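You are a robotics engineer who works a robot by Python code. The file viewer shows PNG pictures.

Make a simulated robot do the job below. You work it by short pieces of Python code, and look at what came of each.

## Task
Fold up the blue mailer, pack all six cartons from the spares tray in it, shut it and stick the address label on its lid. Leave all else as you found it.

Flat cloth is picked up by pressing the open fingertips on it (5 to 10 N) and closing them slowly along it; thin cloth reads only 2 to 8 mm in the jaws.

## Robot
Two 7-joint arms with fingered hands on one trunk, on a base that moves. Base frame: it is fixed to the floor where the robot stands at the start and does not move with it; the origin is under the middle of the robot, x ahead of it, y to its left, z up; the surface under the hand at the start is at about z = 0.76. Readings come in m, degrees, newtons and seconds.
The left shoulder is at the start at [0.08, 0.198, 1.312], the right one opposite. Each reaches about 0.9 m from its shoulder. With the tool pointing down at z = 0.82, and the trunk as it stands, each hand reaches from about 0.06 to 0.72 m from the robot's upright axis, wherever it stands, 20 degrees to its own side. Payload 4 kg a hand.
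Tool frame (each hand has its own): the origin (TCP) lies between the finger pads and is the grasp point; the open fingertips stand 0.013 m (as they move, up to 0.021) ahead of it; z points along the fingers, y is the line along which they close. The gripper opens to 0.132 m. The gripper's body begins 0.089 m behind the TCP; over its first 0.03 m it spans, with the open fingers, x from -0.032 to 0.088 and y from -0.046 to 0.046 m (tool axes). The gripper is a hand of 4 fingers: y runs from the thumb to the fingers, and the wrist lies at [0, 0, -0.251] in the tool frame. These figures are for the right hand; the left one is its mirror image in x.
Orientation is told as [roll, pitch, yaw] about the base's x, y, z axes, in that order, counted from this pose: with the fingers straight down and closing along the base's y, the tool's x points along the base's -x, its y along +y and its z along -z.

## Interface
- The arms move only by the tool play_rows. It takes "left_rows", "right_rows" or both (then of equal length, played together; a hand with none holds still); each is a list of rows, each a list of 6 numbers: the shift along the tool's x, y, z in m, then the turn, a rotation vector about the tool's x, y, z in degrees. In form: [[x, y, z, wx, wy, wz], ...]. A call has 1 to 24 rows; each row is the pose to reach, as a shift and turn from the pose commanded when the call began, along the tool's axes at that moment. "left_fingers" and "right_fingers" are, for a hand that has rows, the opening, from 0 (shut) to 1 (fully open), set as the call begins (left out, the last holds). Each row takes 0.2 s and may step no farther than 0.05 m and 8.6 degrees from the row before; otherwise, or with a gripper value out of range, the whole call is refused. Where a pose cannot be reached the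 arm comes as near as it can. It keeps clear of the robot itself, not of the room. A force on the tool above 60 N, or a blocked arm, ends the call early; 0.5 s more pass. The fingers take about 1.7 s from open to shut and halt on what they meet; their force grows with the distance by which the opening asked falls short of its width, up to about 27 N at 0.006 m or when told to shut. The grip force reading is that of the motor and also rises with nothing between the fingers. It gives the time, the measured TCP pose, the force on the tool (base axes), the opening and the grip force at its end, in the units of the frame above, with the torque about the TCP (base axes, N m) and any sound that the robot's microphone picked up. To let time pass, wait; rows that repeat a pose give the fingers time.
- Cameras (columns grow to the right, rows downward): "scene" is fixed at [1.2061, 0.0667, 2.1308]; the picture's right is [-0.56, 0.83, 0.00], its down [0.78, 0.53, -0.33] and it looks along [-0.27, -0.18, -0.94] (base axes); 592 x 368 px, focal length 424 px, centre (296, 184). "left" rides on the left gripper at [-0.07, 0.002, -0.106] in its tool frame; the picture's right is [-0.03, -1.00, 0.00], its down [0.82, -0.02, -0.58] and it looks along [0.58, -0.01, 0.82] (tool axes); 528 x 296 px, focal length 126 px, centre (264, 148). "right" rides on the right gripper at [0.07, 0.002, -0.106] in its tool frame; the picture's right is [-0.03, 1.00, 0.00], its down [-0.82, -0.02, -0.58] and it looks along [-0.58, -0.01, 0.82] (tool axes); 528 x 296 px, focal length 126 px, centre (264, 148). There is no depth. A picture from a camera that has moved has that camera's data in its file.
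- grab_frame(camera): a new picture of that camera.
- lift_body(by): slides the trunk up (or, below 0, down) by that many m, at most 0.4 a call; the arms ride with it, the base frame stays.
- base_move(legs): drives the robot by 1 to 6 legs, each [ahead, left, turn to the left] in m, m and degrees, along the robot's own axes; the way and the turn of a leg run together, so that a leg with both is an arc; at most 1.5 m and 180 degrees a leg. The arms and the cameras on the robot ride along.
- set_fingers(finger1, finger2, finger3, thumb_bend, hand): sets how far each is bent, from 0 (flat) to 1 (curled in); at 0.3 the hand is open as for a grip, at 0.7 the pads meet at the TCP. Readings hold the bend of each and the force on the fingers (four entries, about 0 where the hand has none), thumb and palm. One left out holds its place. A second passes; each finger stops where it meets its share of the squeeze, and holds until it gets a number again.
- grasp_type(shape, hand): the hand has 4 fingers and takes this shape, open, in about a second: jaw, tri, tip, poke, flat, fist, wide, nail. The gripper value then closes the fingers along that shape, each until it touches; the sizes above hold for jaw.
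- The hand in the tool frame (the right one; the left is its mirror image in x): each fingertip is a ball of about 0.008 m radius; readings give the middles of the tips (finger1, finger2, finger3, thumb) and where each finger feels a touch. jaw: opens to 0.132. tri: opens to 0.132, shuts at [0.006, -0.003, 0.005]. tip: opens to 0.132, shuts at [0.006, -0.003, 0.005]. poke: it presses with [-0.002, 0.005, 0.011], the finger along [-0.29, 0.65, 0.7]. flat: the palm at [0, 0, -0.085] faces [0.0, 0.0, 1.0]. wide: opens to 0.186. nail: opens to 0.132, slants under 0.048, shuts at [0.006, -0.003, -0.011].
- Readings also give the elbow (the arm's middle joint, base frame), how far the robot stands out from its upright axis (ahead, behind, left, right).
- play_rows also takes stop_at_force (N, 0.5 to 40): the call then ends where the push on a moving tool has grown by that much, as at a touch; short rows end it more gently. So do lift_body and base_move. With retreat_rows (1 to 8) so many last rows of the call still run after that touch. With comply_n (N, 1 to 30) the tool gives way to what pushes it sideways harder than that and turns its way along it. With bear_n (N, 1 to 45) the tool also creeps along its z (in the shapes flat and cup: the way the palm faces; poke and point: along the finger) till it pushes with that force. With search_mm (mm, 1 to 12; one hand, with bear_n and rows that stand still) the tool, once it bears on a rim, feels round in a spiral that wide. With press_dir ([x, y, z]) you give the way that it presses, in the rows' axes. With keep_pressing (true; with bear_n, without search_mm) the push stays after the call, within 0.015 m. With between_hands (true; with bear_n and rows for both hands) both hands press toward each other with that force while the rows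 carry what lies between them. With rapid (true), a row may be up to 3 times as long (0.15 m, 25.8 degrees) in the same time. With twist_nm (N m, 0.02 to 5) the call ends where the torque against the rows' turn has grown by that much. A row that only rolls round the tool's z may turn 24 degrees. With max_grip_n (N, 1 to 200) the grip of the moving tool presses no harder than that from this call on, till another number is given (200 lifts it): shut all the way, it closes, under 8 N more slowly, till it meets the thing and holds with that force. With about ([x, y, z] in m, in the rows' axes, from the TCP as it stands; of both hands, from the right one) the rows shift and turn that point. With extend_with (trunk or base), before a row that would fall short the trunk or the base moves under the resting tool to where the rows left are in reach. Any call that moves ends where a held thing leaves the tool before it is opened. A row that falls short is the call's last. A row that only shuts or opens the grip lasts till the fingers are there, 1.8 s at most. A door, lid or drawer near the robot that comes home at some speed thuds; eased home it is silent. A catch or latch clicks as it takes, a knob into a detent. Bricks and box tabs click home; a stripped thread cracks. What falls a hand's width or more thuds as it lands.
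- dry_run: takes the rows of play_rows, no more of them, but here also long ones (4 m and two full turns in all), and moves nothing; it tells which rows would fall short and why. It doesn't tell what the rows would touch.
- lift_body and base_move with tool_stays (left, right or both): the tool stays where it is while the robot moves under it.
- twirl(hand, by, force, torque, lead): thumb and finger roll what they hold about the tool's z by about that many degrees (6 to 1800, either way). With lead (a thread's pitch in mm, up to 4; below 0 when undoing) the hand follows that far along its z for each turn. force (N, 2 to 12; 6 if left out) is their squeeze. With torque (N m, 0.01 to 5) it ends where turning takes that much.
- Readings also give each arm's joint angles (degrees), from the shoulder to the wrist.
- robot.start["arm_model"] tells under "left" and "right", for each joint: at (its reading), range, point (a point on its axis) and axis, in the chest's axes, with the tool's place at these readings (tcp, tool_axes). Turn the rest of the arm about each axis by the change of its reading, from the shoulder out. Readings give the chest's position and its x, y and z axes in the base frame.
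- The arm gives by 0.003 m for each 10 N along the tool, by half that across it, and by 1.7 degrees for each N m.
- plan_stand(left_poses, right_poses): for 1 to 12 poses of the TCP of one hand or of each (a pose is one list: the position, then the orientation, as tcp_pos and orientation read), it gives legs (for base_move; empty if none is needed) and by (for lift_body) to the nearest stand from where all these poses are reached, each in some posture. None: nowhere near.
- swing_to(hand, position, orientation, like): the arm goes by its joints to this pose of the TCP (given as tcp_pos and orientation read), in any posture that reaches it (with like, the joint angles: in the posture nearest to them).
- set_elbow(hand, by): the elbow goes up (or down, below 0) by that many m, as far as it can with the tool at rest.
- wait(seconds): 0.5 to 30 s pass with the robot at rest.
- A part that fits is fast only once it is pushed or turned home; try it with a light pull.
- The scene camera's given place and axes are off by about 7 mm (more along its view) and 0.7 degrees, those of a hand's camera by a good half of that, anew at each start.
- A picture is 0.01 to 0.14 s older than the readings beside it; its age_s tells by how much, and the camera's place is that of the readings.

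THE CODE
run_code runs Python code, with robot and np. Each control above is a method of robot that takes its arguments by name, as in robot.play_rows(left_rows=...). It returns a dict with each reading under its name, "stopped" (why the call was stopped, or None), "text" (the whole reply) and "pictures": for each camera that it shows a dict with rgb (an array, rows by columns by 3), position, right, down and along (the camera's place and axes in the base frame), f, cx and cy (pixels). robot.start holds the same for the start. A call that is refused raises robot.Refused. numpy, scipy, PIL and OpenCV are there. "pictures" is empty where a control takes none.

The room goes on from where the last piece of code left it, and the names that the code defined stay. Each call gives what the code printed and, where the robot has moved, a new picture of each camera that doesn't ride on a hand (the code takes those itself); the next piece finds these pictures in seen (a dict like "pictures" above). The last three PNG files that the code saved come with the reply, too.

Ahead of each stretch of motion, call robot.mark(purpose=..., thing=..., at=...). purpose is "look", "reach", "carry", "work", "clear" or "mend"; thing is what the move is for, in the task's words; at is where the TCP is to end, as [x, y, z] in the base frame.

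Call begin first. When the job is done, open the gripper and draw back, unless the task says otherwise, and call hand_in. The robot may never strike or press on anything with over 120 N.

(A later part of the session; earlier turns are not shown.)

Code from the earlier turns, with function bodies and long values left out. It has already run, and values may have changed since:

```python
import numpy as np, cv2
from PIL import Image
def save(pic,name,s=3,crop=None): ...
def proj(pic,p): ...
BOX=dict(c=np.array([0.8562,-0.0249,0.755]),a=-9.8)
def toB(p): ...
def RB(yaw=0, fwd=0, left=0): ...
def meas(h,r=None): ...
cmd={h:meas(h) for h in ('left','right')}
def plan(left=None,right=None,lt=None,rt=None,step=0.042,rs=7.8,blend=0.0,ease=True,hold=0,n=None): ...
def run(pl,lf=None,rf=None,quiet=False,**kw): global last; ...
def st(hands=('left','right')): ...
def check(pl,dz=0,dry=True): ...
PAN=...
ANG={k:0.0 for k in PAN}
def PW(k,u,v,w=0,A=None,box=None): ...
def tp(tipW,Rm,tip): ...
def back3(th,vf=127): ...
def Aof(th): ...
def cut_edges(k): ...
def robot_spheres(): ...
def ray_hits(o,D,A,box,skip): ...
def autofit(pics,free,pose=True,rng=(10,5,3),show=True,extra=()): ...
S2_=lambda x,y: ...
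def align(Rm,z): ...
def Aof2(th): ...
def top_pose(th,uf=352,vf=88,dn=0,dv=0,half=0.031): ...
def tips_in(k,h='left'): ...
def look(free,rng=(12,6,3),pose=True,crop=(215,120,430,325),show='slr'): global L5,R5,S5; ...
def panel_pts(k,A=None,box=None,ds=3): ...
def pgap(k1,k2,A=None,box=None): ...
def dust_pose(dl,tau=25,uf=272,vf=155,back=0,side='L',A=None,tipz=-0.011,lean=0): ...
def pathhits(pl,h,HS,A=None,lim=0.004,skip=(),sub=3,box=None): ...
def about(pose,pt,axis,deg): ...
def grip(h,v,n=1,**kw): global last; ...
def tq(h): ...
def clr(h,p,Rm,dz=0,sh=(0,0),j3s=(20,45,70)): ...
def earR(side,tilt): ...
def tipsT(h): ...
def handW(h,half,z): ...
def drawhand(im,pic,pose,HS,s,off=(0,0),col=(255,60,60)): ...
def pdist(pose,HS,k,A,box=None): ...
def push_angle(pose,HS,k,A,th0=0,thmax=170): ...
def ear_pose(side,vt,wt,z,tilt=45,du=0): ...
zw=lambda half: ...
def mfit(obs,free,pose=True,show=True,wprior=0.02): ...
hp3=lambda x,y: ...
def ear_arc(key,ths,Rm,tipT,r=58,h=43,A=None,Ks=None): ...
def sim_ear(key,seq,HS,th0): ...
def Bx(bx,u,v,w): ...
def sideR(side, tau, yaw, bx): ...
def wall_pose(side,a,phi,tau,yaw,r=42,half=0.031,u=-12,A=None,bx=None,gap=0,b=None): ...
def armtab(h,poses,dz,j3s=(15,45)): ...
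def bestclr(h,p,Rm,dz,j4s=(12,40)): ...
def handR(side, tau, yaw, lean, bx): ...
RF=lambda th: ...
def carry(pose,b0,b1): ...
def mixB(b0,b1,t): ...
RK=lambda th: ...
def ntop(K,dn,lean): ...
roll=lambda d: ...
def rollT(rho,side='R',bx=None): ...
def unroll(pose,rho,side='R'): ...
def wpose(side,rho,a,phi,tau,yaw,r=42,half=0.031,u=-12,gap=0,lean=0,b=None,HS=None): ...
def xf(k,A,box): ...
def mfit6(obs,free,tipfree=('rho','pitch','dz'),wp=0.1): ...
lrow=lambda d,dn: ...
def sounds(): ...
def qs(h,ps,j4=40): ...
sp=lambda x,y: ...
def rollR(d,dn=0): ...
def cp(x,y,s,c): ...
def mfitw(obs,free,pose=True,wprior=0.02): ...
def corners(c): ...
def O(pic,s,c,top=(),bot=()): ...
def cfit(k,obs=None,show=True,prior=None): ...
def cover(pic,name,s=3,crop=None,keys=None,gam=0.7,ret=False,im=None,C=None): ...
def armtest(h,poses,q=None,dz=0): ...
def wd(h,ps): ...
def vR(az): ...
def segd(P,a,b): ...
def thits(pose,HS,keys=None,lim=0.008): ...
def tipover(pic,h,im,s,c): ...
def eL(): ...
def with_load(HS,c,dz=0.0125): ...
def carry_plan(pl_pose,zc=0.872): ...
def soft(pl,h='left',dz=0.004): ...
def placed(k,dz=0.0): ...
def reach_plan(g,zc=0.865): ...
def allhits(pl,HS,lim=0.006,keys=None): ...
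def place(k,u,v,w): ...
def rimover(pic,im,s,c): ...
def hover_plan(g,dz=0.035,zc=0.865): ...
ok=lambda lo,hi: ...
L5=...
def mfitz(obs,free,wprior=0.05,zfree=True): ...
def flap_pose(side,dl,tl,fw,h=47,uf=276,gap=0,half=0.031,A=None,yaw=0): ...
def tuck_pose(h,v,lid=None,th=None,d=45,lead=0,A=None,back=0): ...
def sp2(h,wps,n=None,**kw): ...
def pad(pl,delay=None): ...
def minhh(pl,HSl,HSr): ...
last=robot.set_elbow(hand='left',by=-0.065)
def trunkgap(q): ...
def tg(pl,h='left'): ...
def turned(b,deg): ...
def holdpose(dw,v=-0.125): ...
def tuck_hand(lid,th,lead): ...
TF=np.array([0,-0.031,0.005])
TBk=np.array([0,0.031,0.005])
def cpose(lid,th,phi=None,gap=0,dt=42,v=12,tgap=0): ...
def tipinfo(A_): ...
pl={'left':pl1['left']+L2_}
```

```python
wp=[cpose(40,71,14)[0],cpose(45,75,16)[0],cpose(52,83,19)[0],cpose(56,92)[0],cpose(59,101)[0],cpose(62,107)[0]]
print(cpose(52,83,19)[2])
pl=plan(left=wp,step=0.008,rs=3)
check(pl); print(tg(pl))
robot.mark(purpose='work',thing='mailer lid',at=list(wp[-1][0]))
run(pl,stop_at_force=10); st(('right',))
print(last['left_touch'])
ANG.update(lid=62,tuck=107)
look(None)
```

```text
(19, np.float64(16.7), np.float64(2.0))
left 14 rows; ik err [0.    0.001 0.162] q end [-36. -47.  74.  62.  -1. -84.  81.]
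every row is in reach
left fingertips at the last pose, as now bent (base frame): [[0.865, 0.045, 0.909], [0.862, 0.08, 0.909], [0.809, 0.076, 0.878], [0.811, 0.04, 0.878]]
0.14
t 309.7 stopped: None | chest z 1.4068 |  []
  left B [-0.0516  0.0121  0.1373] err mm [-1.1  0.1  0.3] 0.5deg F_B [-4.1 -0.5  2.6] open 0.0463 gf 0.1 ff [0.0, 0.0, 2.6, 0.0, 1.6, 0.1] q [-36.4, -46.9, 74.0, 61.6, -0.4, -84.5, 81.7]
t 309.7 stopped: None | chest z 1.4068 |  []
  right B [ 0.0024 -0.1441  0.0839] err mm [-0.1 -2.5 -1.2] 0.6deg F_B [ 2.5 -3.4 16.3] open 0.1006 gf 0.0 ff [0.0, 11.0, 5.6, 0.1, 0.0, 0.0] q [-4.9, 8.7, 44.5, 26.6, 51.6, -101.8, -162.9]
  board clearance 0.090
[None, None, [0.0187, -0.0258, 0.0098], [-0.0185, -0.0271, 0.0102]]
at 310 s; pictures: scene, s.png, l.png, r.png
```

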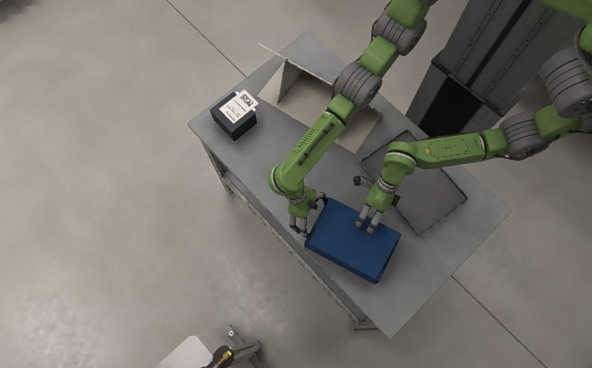

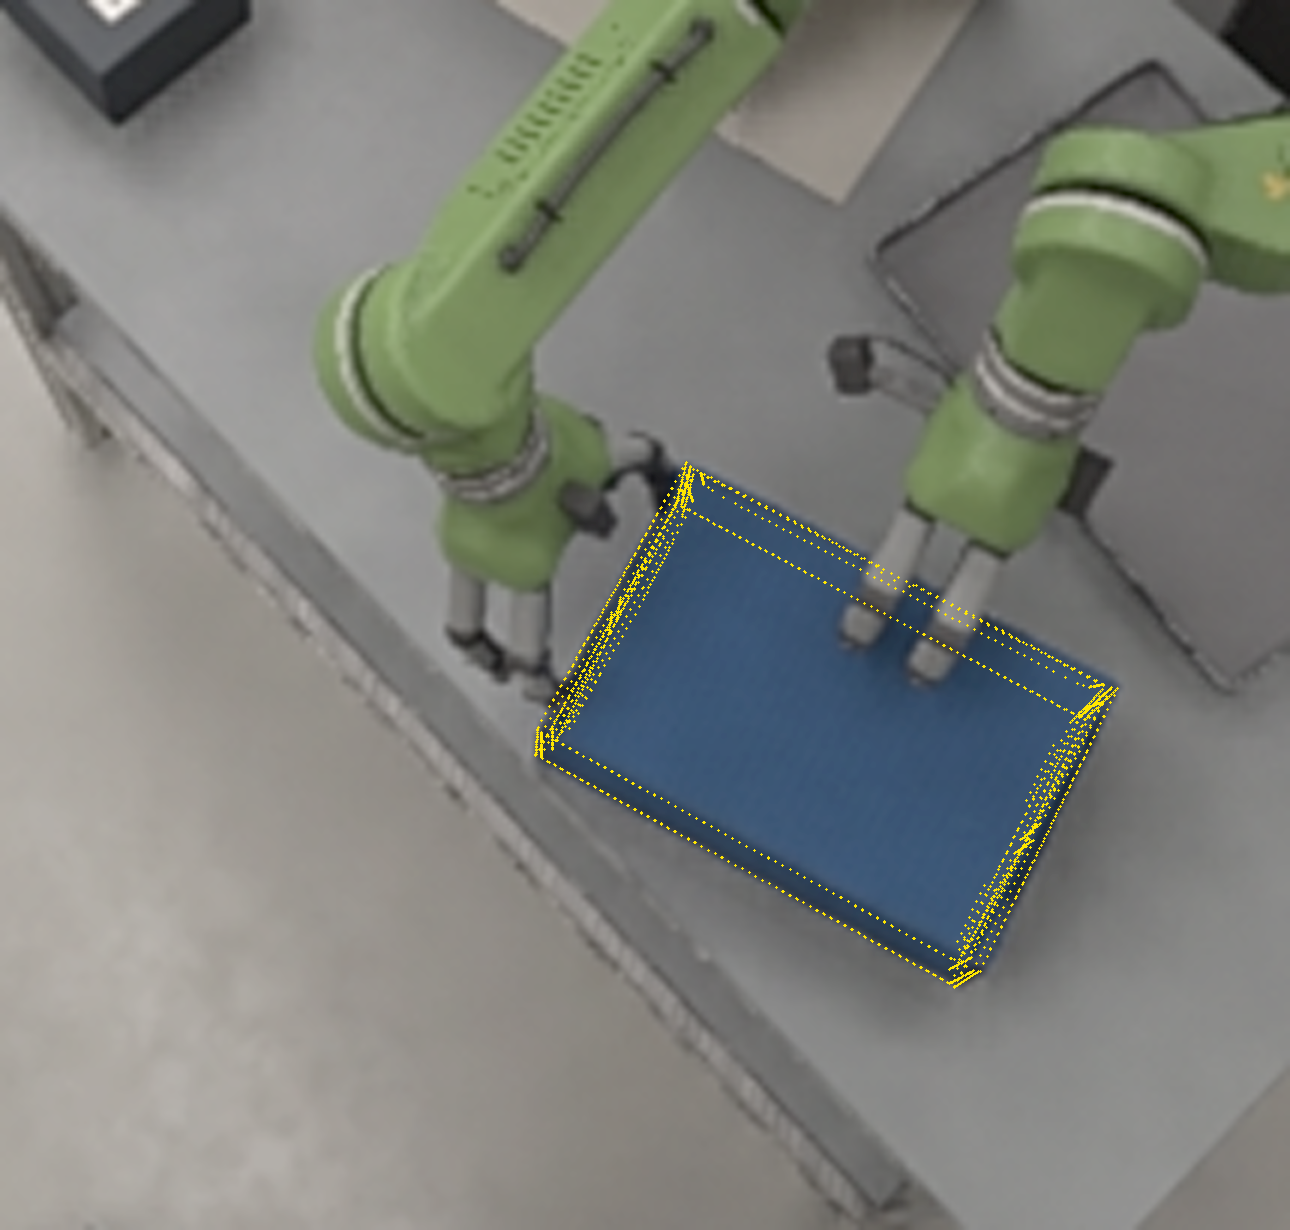

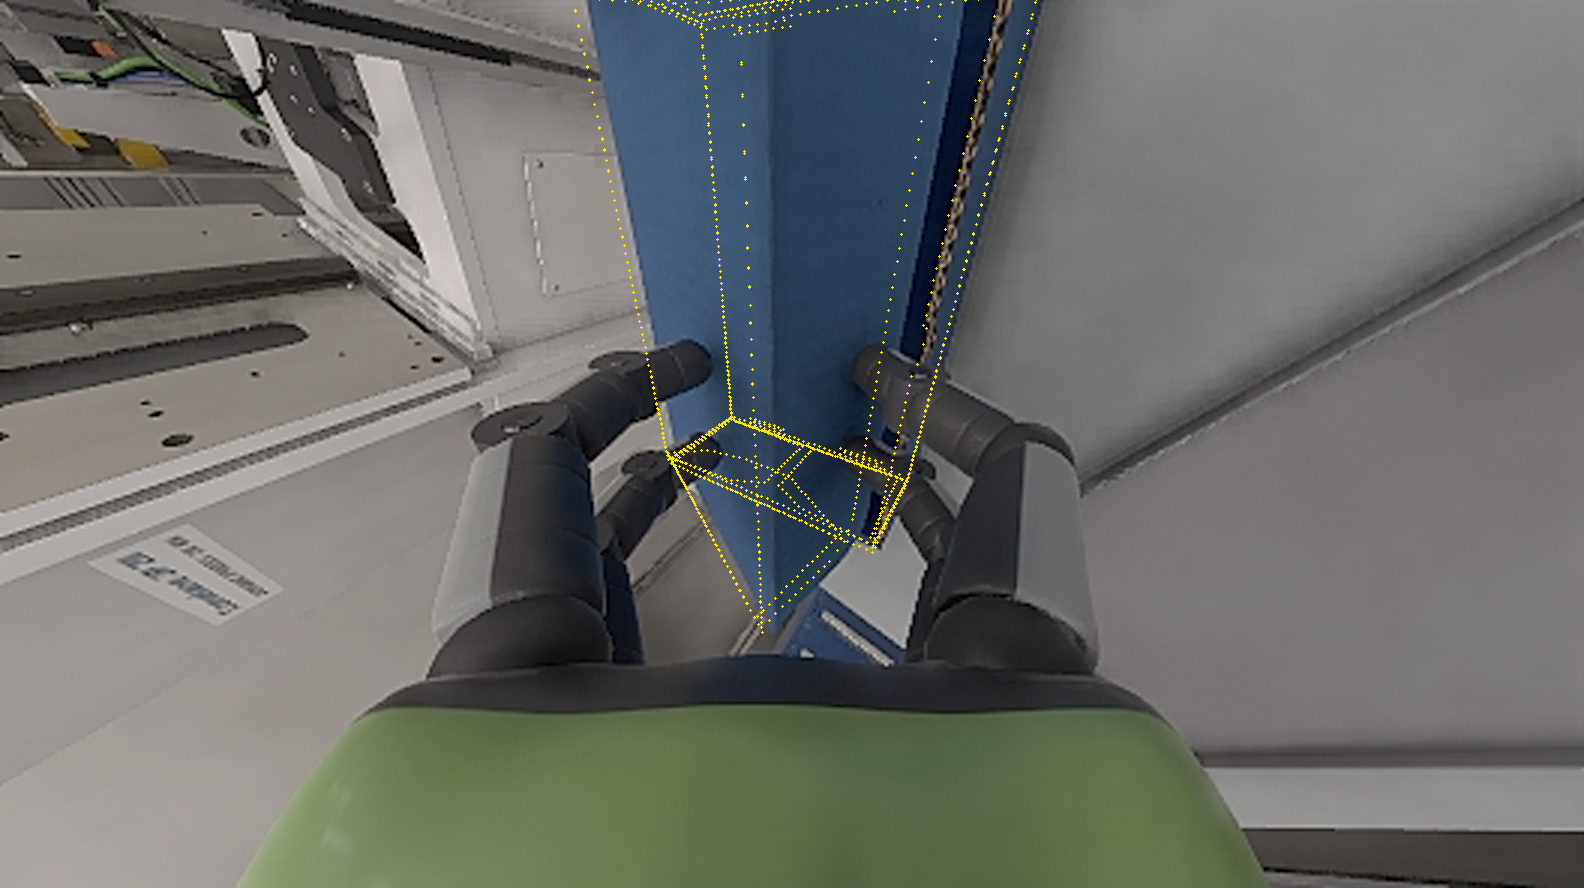

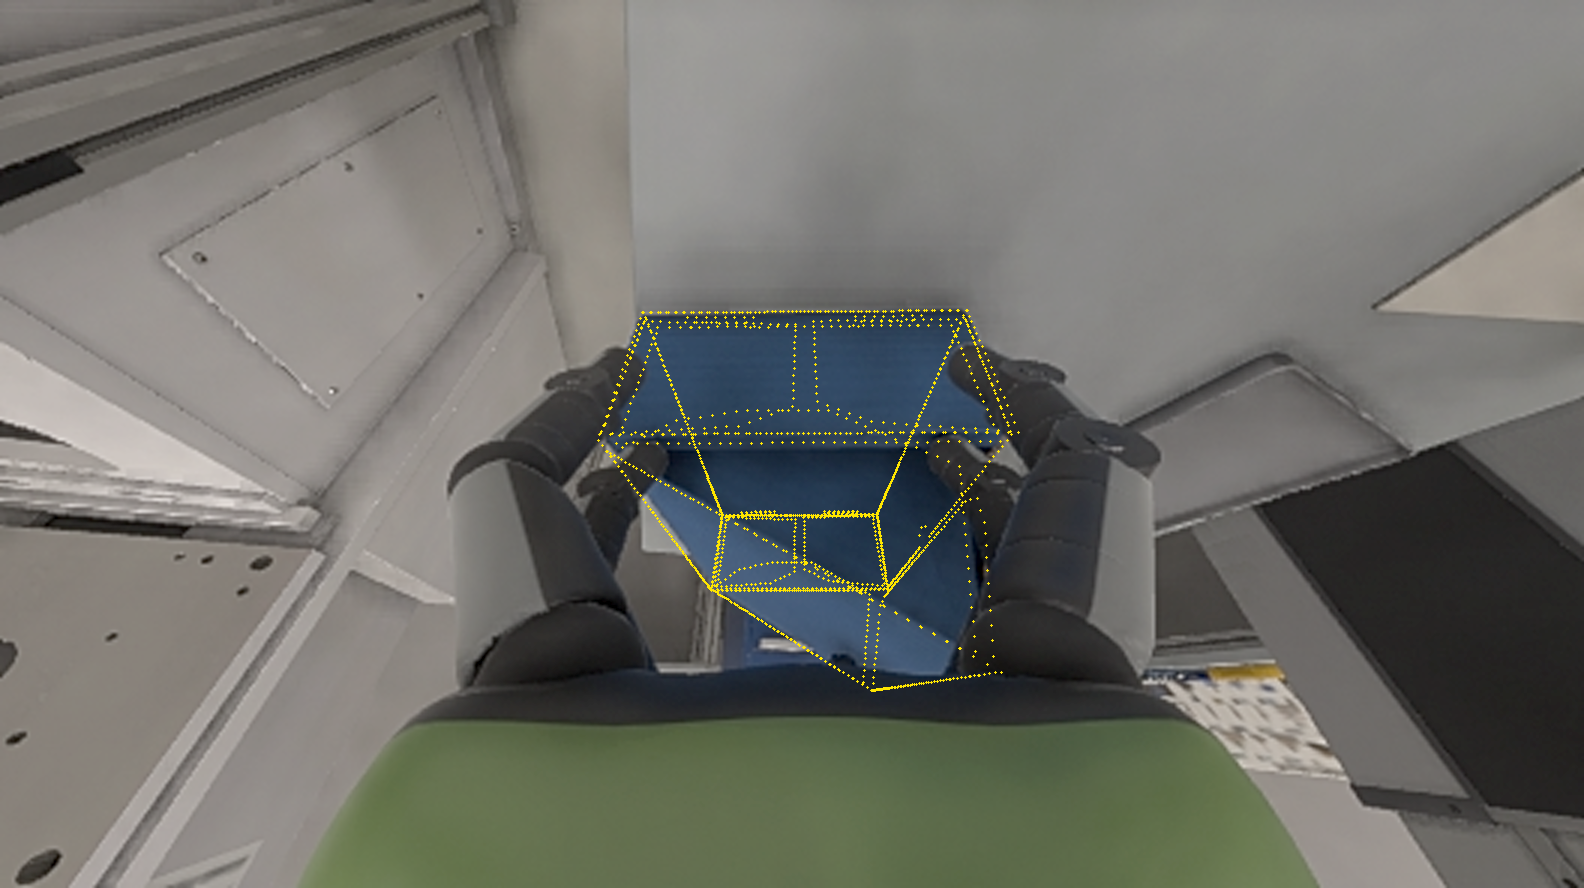

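```python
save(L5,'a.png',6,(200,0,380,220)) if False else None
im=cv2.resize(np.ascontiguousarray(L5['rgb'][0:220,190:370]),None,fx=6,fy=6,interpolation=cv2.INTER_CUBIC); im=(255*(im/255.)**0.6).astype(np.uint8); Image.fromarray(im).save('a.png')
for lid in (62,64,66,68):
  for th in (98,102,106,110):
    A_=dict(ANG); A_.update(lid=lid,tuck=th)
    def xat(k,u,w,row=40):
        vs=np.linspace(-110,60,200); P=np.array([proj(L5,PW(k,u,v,w,A_)) for v in vs]); i=np.argmin(abs(P[:,1]-row)); return round(P[i,0]*3)
    Rk,t=xf('tuck',A_,BOX); p,Rm=meas('left'); f3=(Rk.T@(p+Rm@np.array(last['left_fingertips'][2])-t))*1000
    print(lid,th,'crease',xat('lid',318,-2.5),xat('tuck',318,-2.5),'tip',xat('tuck',386,-2.5),tipinfo(A_),'f3',f3.round(1))
print(PAN['F'])
print([xat('F',u,w) for u,w in ((-155,0),(-155,-2.5),(-156,0),(-156,-2.5))])
```

```text
62 98 crease 731 751 tip 965 [-83.  93.] f3 [361.   29.8  -6.1]
62 102 crease 731 752 tip 949 [-78.  92.] f3 [360.5  29.8  -9.1]
62 106 crease 731 752 tip 933 [-74.  90.] f3 [359.8  29.8 -12.1]
62 110 crease 731 753 tip 918 [-69.  89.] f3 [358.8  29.8 -14.9]
64 98 crease 758 778 tip 970 [-83.  88.] f3 [355.3  29.8  -6.8]
64 102 crease 758 779 tip 955 [-79.  86.] f3 [354.7  29.8  -9.3]
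64 106 crease 758 779 tip 940 [-74.  85.] f3 [354.   29.8 -11.9]
64 110 crease 758 780 tip 925 [-70.  84.] f3 [353.   29.8 -14.4]
66 98 crease 784 803 tip 975 [-84.  82.] f3 [349.5  29.8  -7.2]
66 102 crease 784 803 tip 960 [-79.  80.] f3 [348.9  29.8  -9.4]
66 106 crease 784 804 tip 945 [-74.  79.] f3 [348.2  29.8 -11.5]
66 110 crease 784 805 tip 930 [-70.  78.] f3 [347.3  29.8 -13.6]
68 98 crease 807 826 tip 979 [-84.  76.] f3 [343.7  29.8  -7.4]
68 102 crease 807 826 tip 964 [-79.  75.] f3 [343.1  29.8  -9.2]
68 106 crease 807 827 tip 949 [-74.  74.] f3 [342.4  29.8 -10.9]
68 110 crease 807 827 tip 934 [-70.  73.] f3 [341.6  29.8 -12.6]
('base', ((-81.5, 0), (0, 1)), [(-81.5, -123), (-81.5, 123), (-156.5, 123), (-156.5, 11), (-149, 8), (-146, 0), (-149, -8), (-156.5, -11), (-156.5, -123)])
[972, 981, 972, 980]
at 310 s; pictures: a.png
```

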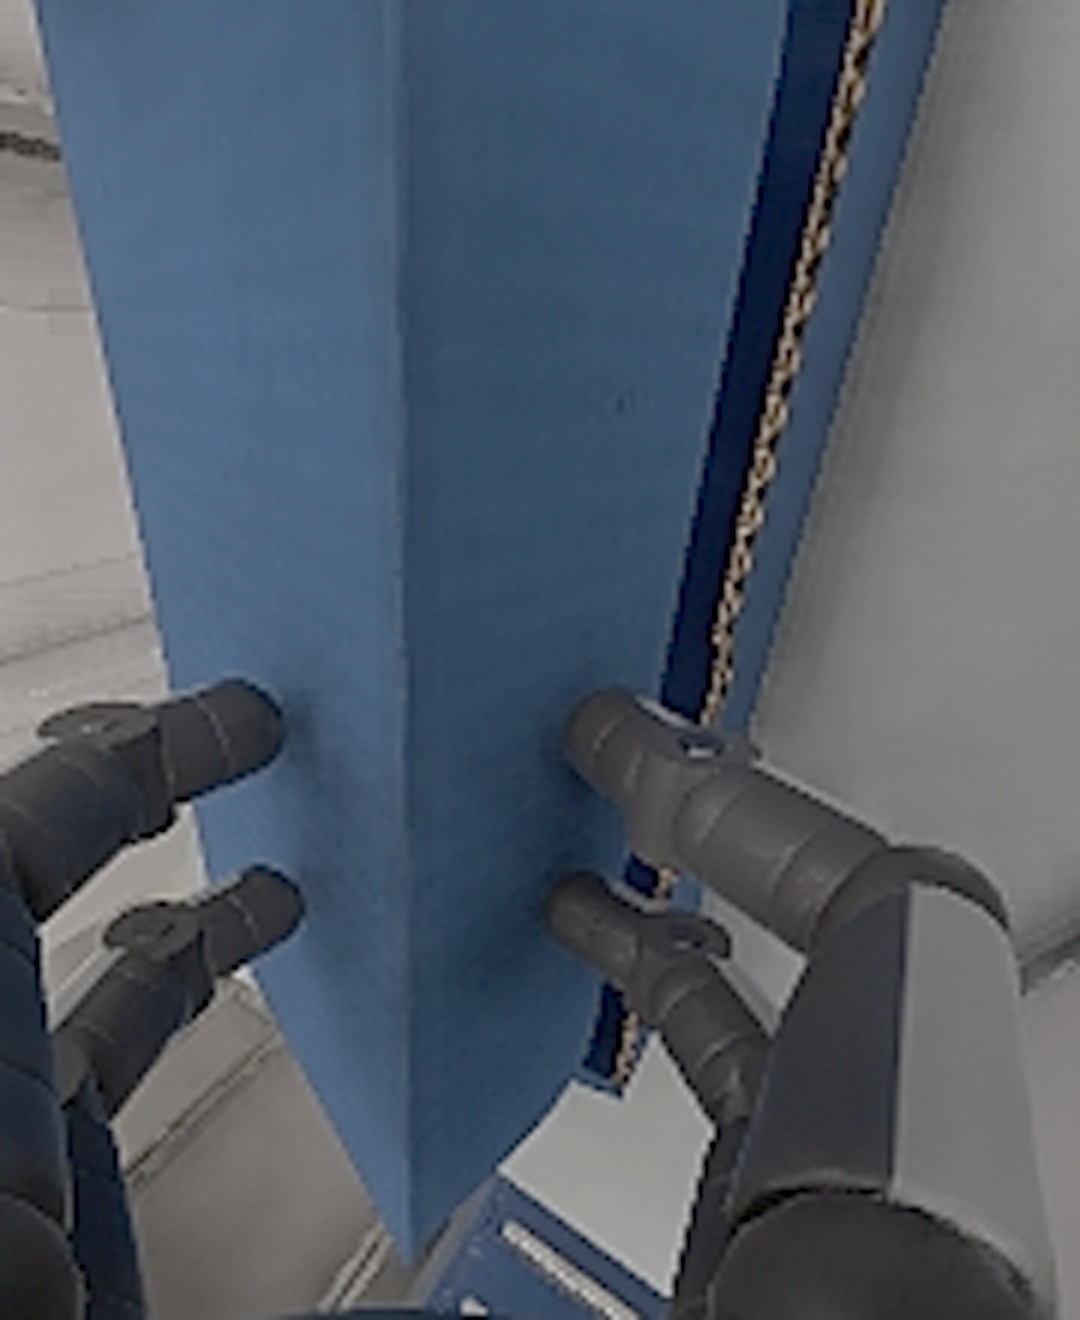

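```python
wp=[cpose(66,108.5)[0],cpose(71,108.5)[0]]
pl=plan(left=wp,step=0.006,rs=3)
check(pl,dry=False); print(tg(pl))
robot.mark(purpose='work',thing='mailer lid',at=list(wp[-1][0]))
run(pl,stop_at_force=7); st(('right',))
print(last['left_touch'])
ANG.update(lid=72,tuck=106)
look(None)
```

```text
left 5 rows; ik err [0.    0.    0.121] q end [-43. -47.  67.  62. -15. -77.  91.]
0.14
t 311.2 stopped: None | chest z 1.4068 |  []
  left B [-0.0576  0.0108  0.1133] err mm [-0.4 -1.2 -1.5] 0.7deg F_B [-4.2 -0.1  2.4] open 0.0465 gf 0.1 ff [0.0, 0.0, 2.2, 0.0, 1.9, 0.0] q [-42.8, -46.5, 67.3, 61.7, -14.6, -77.0, 91.5]
t 311.2 stopped: None | chest z 1.4068 |  []
  right B [ 0.0028 -0.1441  0.0838] err mm [ 0.3 -2.4 -1.3] 0.7deg F_B [ 2.7 -2.3 16.6] open 0.0999 gf 0.0 ff [0.0, 11.1, 5.2, 0.0, 0.0, 0.1] q [-4.9, 8.9, 44.5, 26.5, 51.6, -101.9, -162.8]
  board clearance 0.091
[None, None, [0.0175, -0.0251, 0.0081], [-0.0173, -0.0263, 0.0086]]
at 311 s; pictures: scene, s.png, l.png, r.png
```

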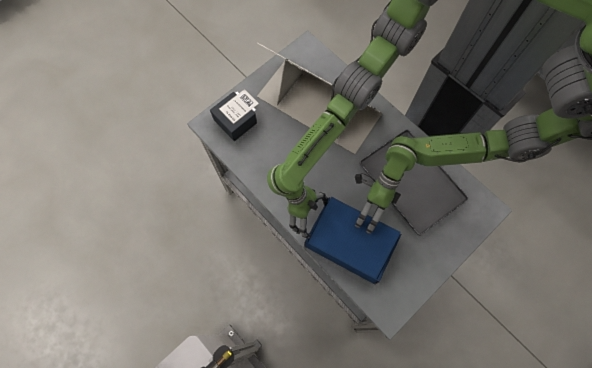

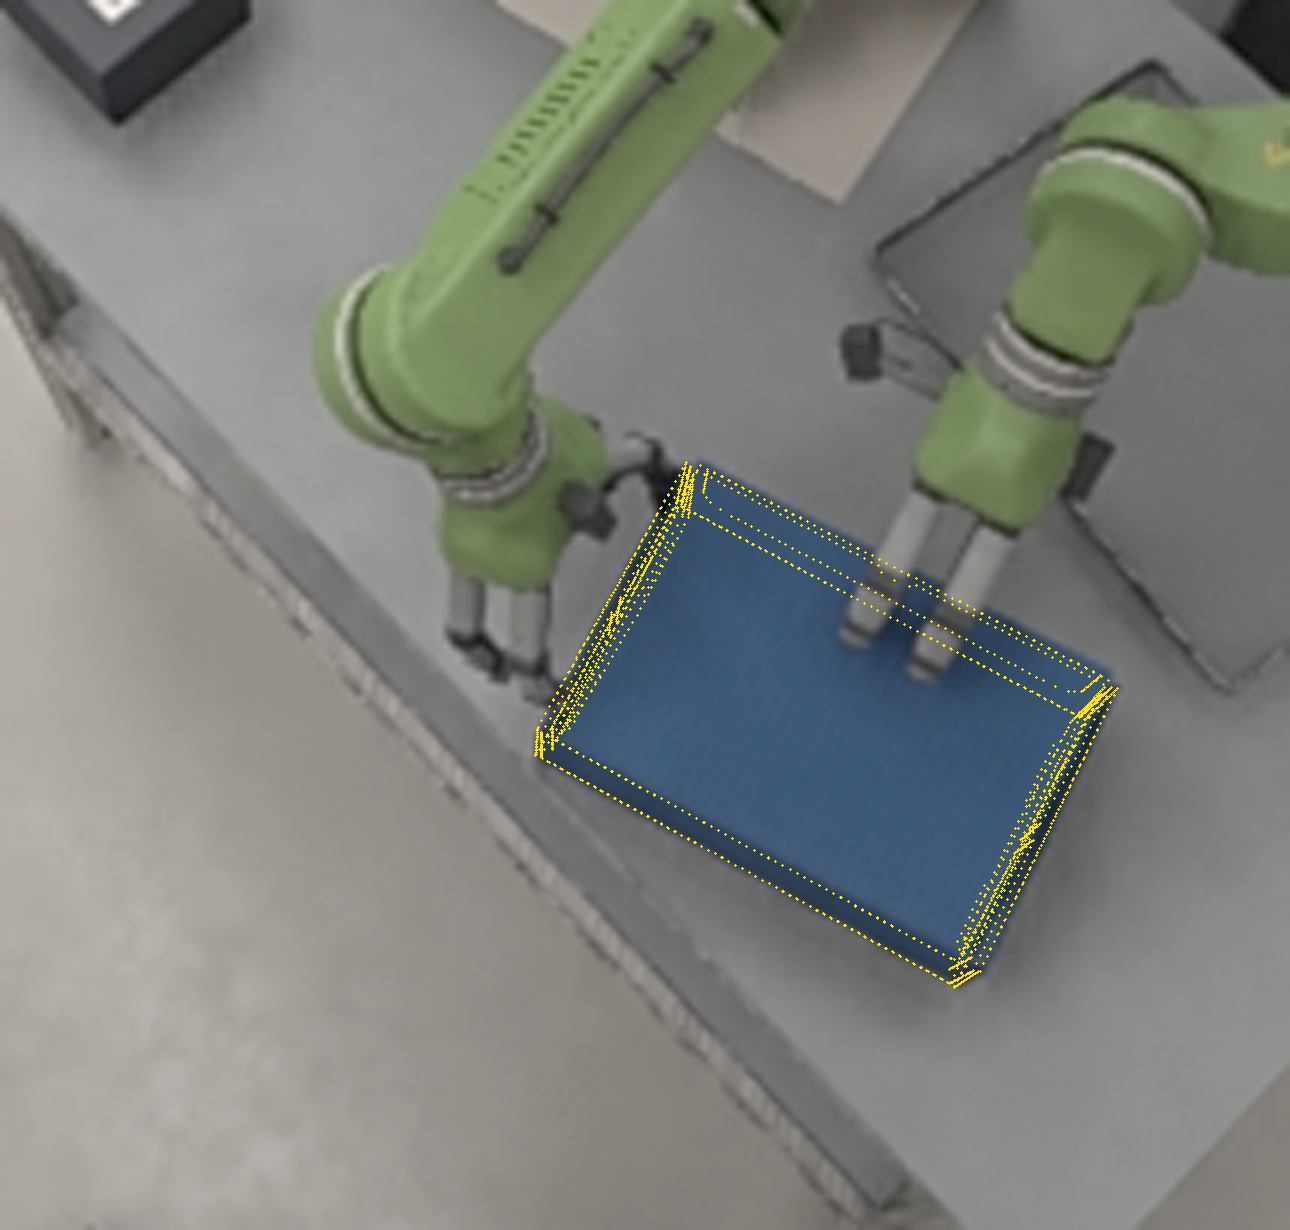

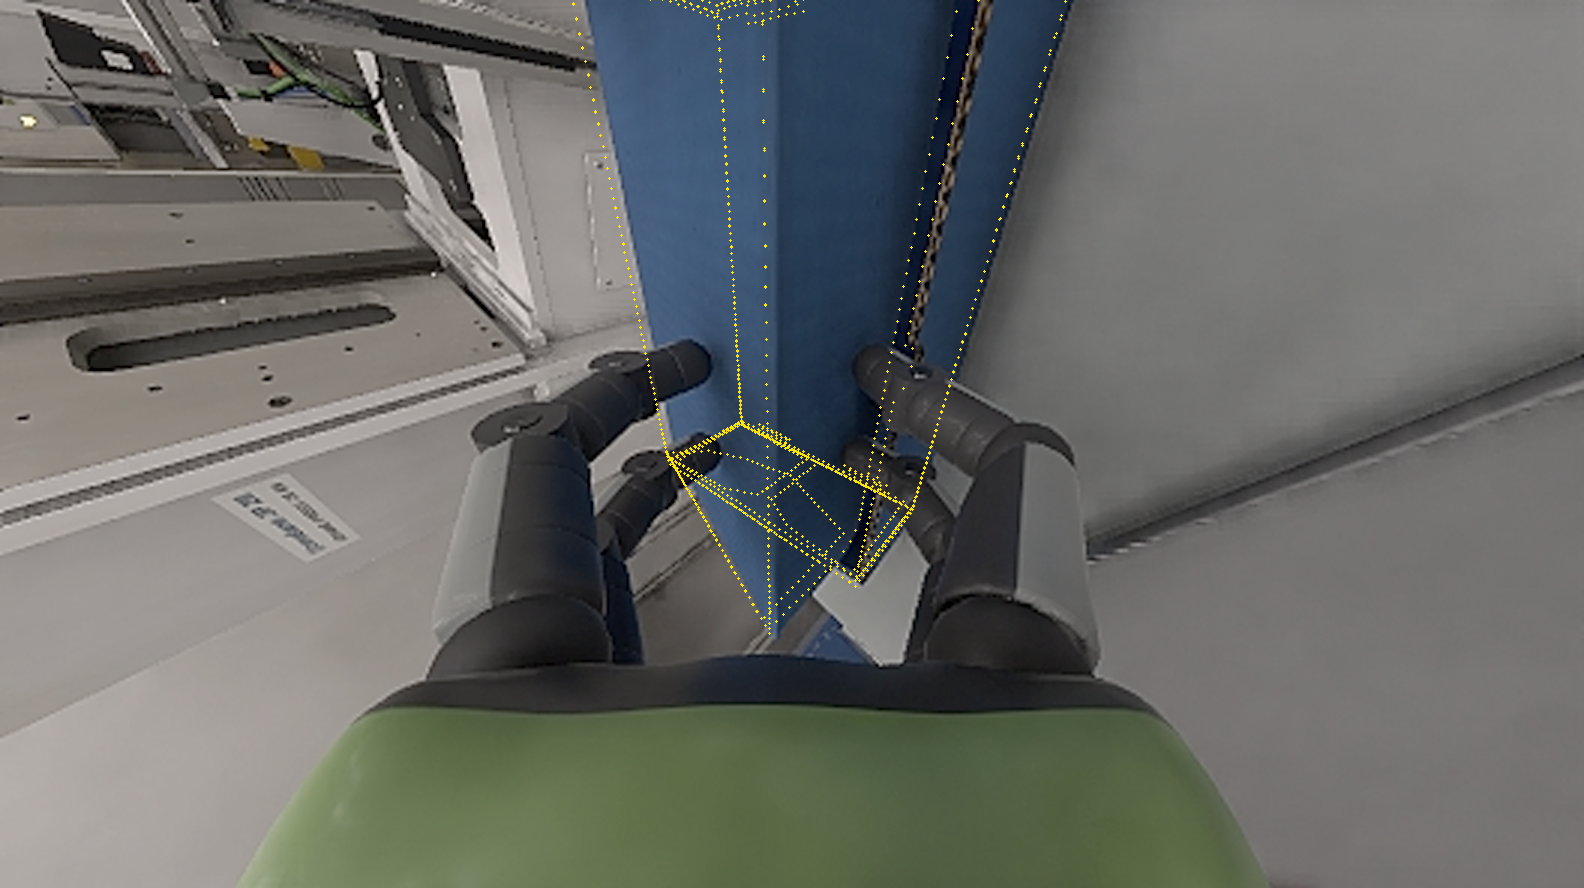

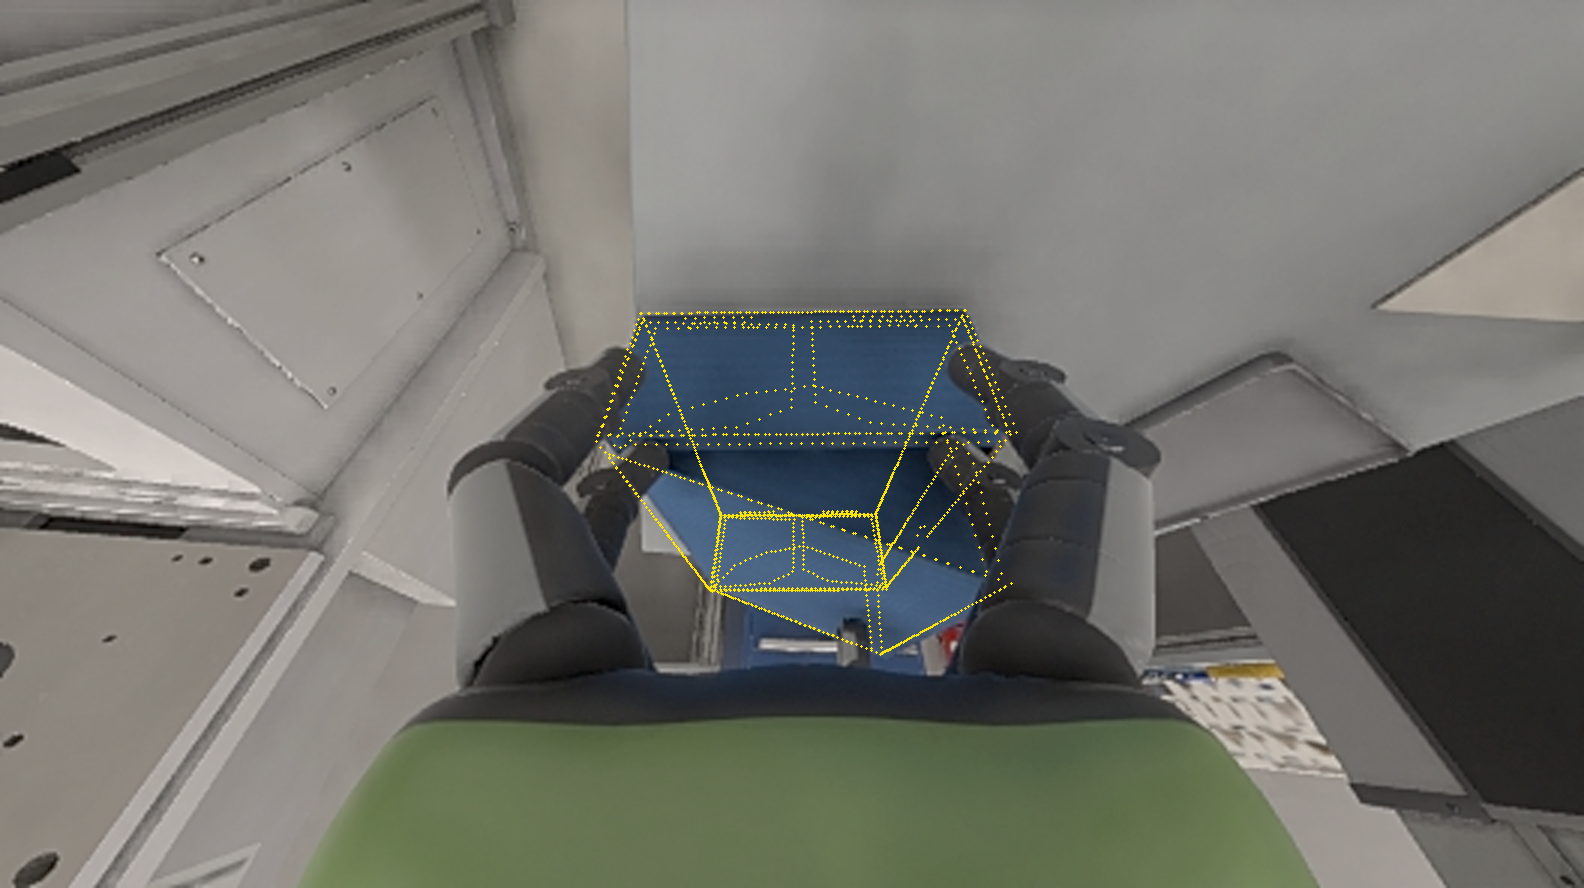

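```python
def bpose(lid,phi,ul=284,v=12,gap=0):
    A_=dict(ANG); A_.update(lid=lid); return tp(PW('lid',ul,v,-10.5-gap,A_),RB(-90,phi,0),TBk)
print(toB(cmd['left'][0]), toB(bpose(71,39.5)[0]))
seq=[(72.5,35),(74.5,29),(77,22),(81,14),(86,7),(90,3),(92.5,2)]
wp=[bpose(*s) for s in seq]
for s,w in zip(seq,wp): print(s,(toB(w[0]+w[1]@TF)*1000).round(0),(toB(w[0]+w[1]@TBk)*1000).round(0))
pl=plan(left=wp,step=0.006,rs=4)
check(pl); print(tg(pl))
```

```text
[-0.0572  0.012   0.1148] [-0.0576  0.012   0.1149]
(72.5, 35) [-83.  12.  92.] [-32.  12. 128.]
(74.5, 29) [-88.  12.  94.] [-34.  12. 124.]
(77, 22) [-93.  12.  95.] [-36.  12. 119.]
(81, 14) [-98.  12.  95.] [-38.  12. 110.]
(86, 7) [-102.   12.   92.] [-41.  12.  99.]
(90, 3) [-104.   12.   87.] [-42.  12.  91.]
(92.5, 2) [-104.   12.   83.] [-42.  12.  85.]
left 12 rows; ik err [0.001 0.001 0.127] q end [ -24.  -31.   74.   42.   30. -101.   71.]
every row is in reach
left fingertips at the last pose, as now bent (base frame): [[0.844, 0.043, 0.846], [0.841, 0.079, 0.846], [0.78, 0.074, 0.845], [0.782, 0.038, 0.844]]
0.14
at 311 s; pictures: scene
```

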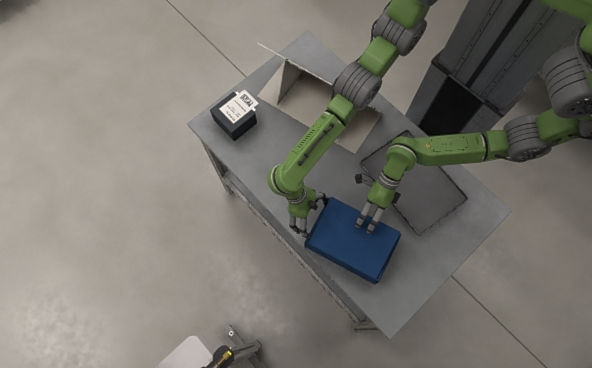

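```python
robot.mark(purpose='work',thing='mailer lid',at=list(wp[-1][0]))
run(pl,stop_at_force=14); st(('right',))
print(last['left_touch']); print(last['text'][:300])
ANG.update(lid=91.7,tuck=90)
tips_in('lid')
look(None)
```

```text
t 314.2 stopped: None | chest z 1.4077 |  []
  left B [-0.0727  0.0107  0.0877] err mm [ 0.9 -1.3 -1.3] 0.6deg F_B [0.2 0.1 2. ] open 0.0461 gf 0.1 ff [0.4, 1.7, 0.0, 0.0, 0.0, 0.0] q [-24.2, -30.8, 73.8, 41.8, 29.6, -100.1, 71.6]
t 314.2 stopped: None | chest z 1.4077 |  []
  right B [ 0.0038 -0.1434  0.0846] err mm [ 1.4 -1.8 -0.5] 0.7deg F_B [ 2.  -2.5 17.8] open 0.1004 gf 0.1 ff [0.0, 12.1, 5.5, 0.0, 0.0, 0.0] q [-4.9, 8.8, 44.6, 26.6, 51.6, -101.9, -162.9]
  board clearance 0.091
[None, [0.0181, 0.0325, 0.0139], None, None]
time_s: 314.2
left_tcp_pos: [0.8109, 0.0575, 0.8492]
left_orientation: [1.9, -0.2, -84.9]
left_wrist_force: [0.2, 0.1, 2.0]
left_ft_torque: [0.0, -0.07, 0.0]
left_opening: 0.0461
left_grasp_force: 0.1
left_shape: wide
left_bend: [0.57, 0.56, 0.56, 0.56]
left_finger forces: [0.4, 1.7, 0.0, 0.0, 0.0, 
[[286.0, -8.0, -8.0], [283.0, 28.0, -7.0], [346.0, 28.0, -5.0], [345.0, -8.0, -5.0]]
at 314 s; pictures: scene, s.png, l.png, r.png
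```

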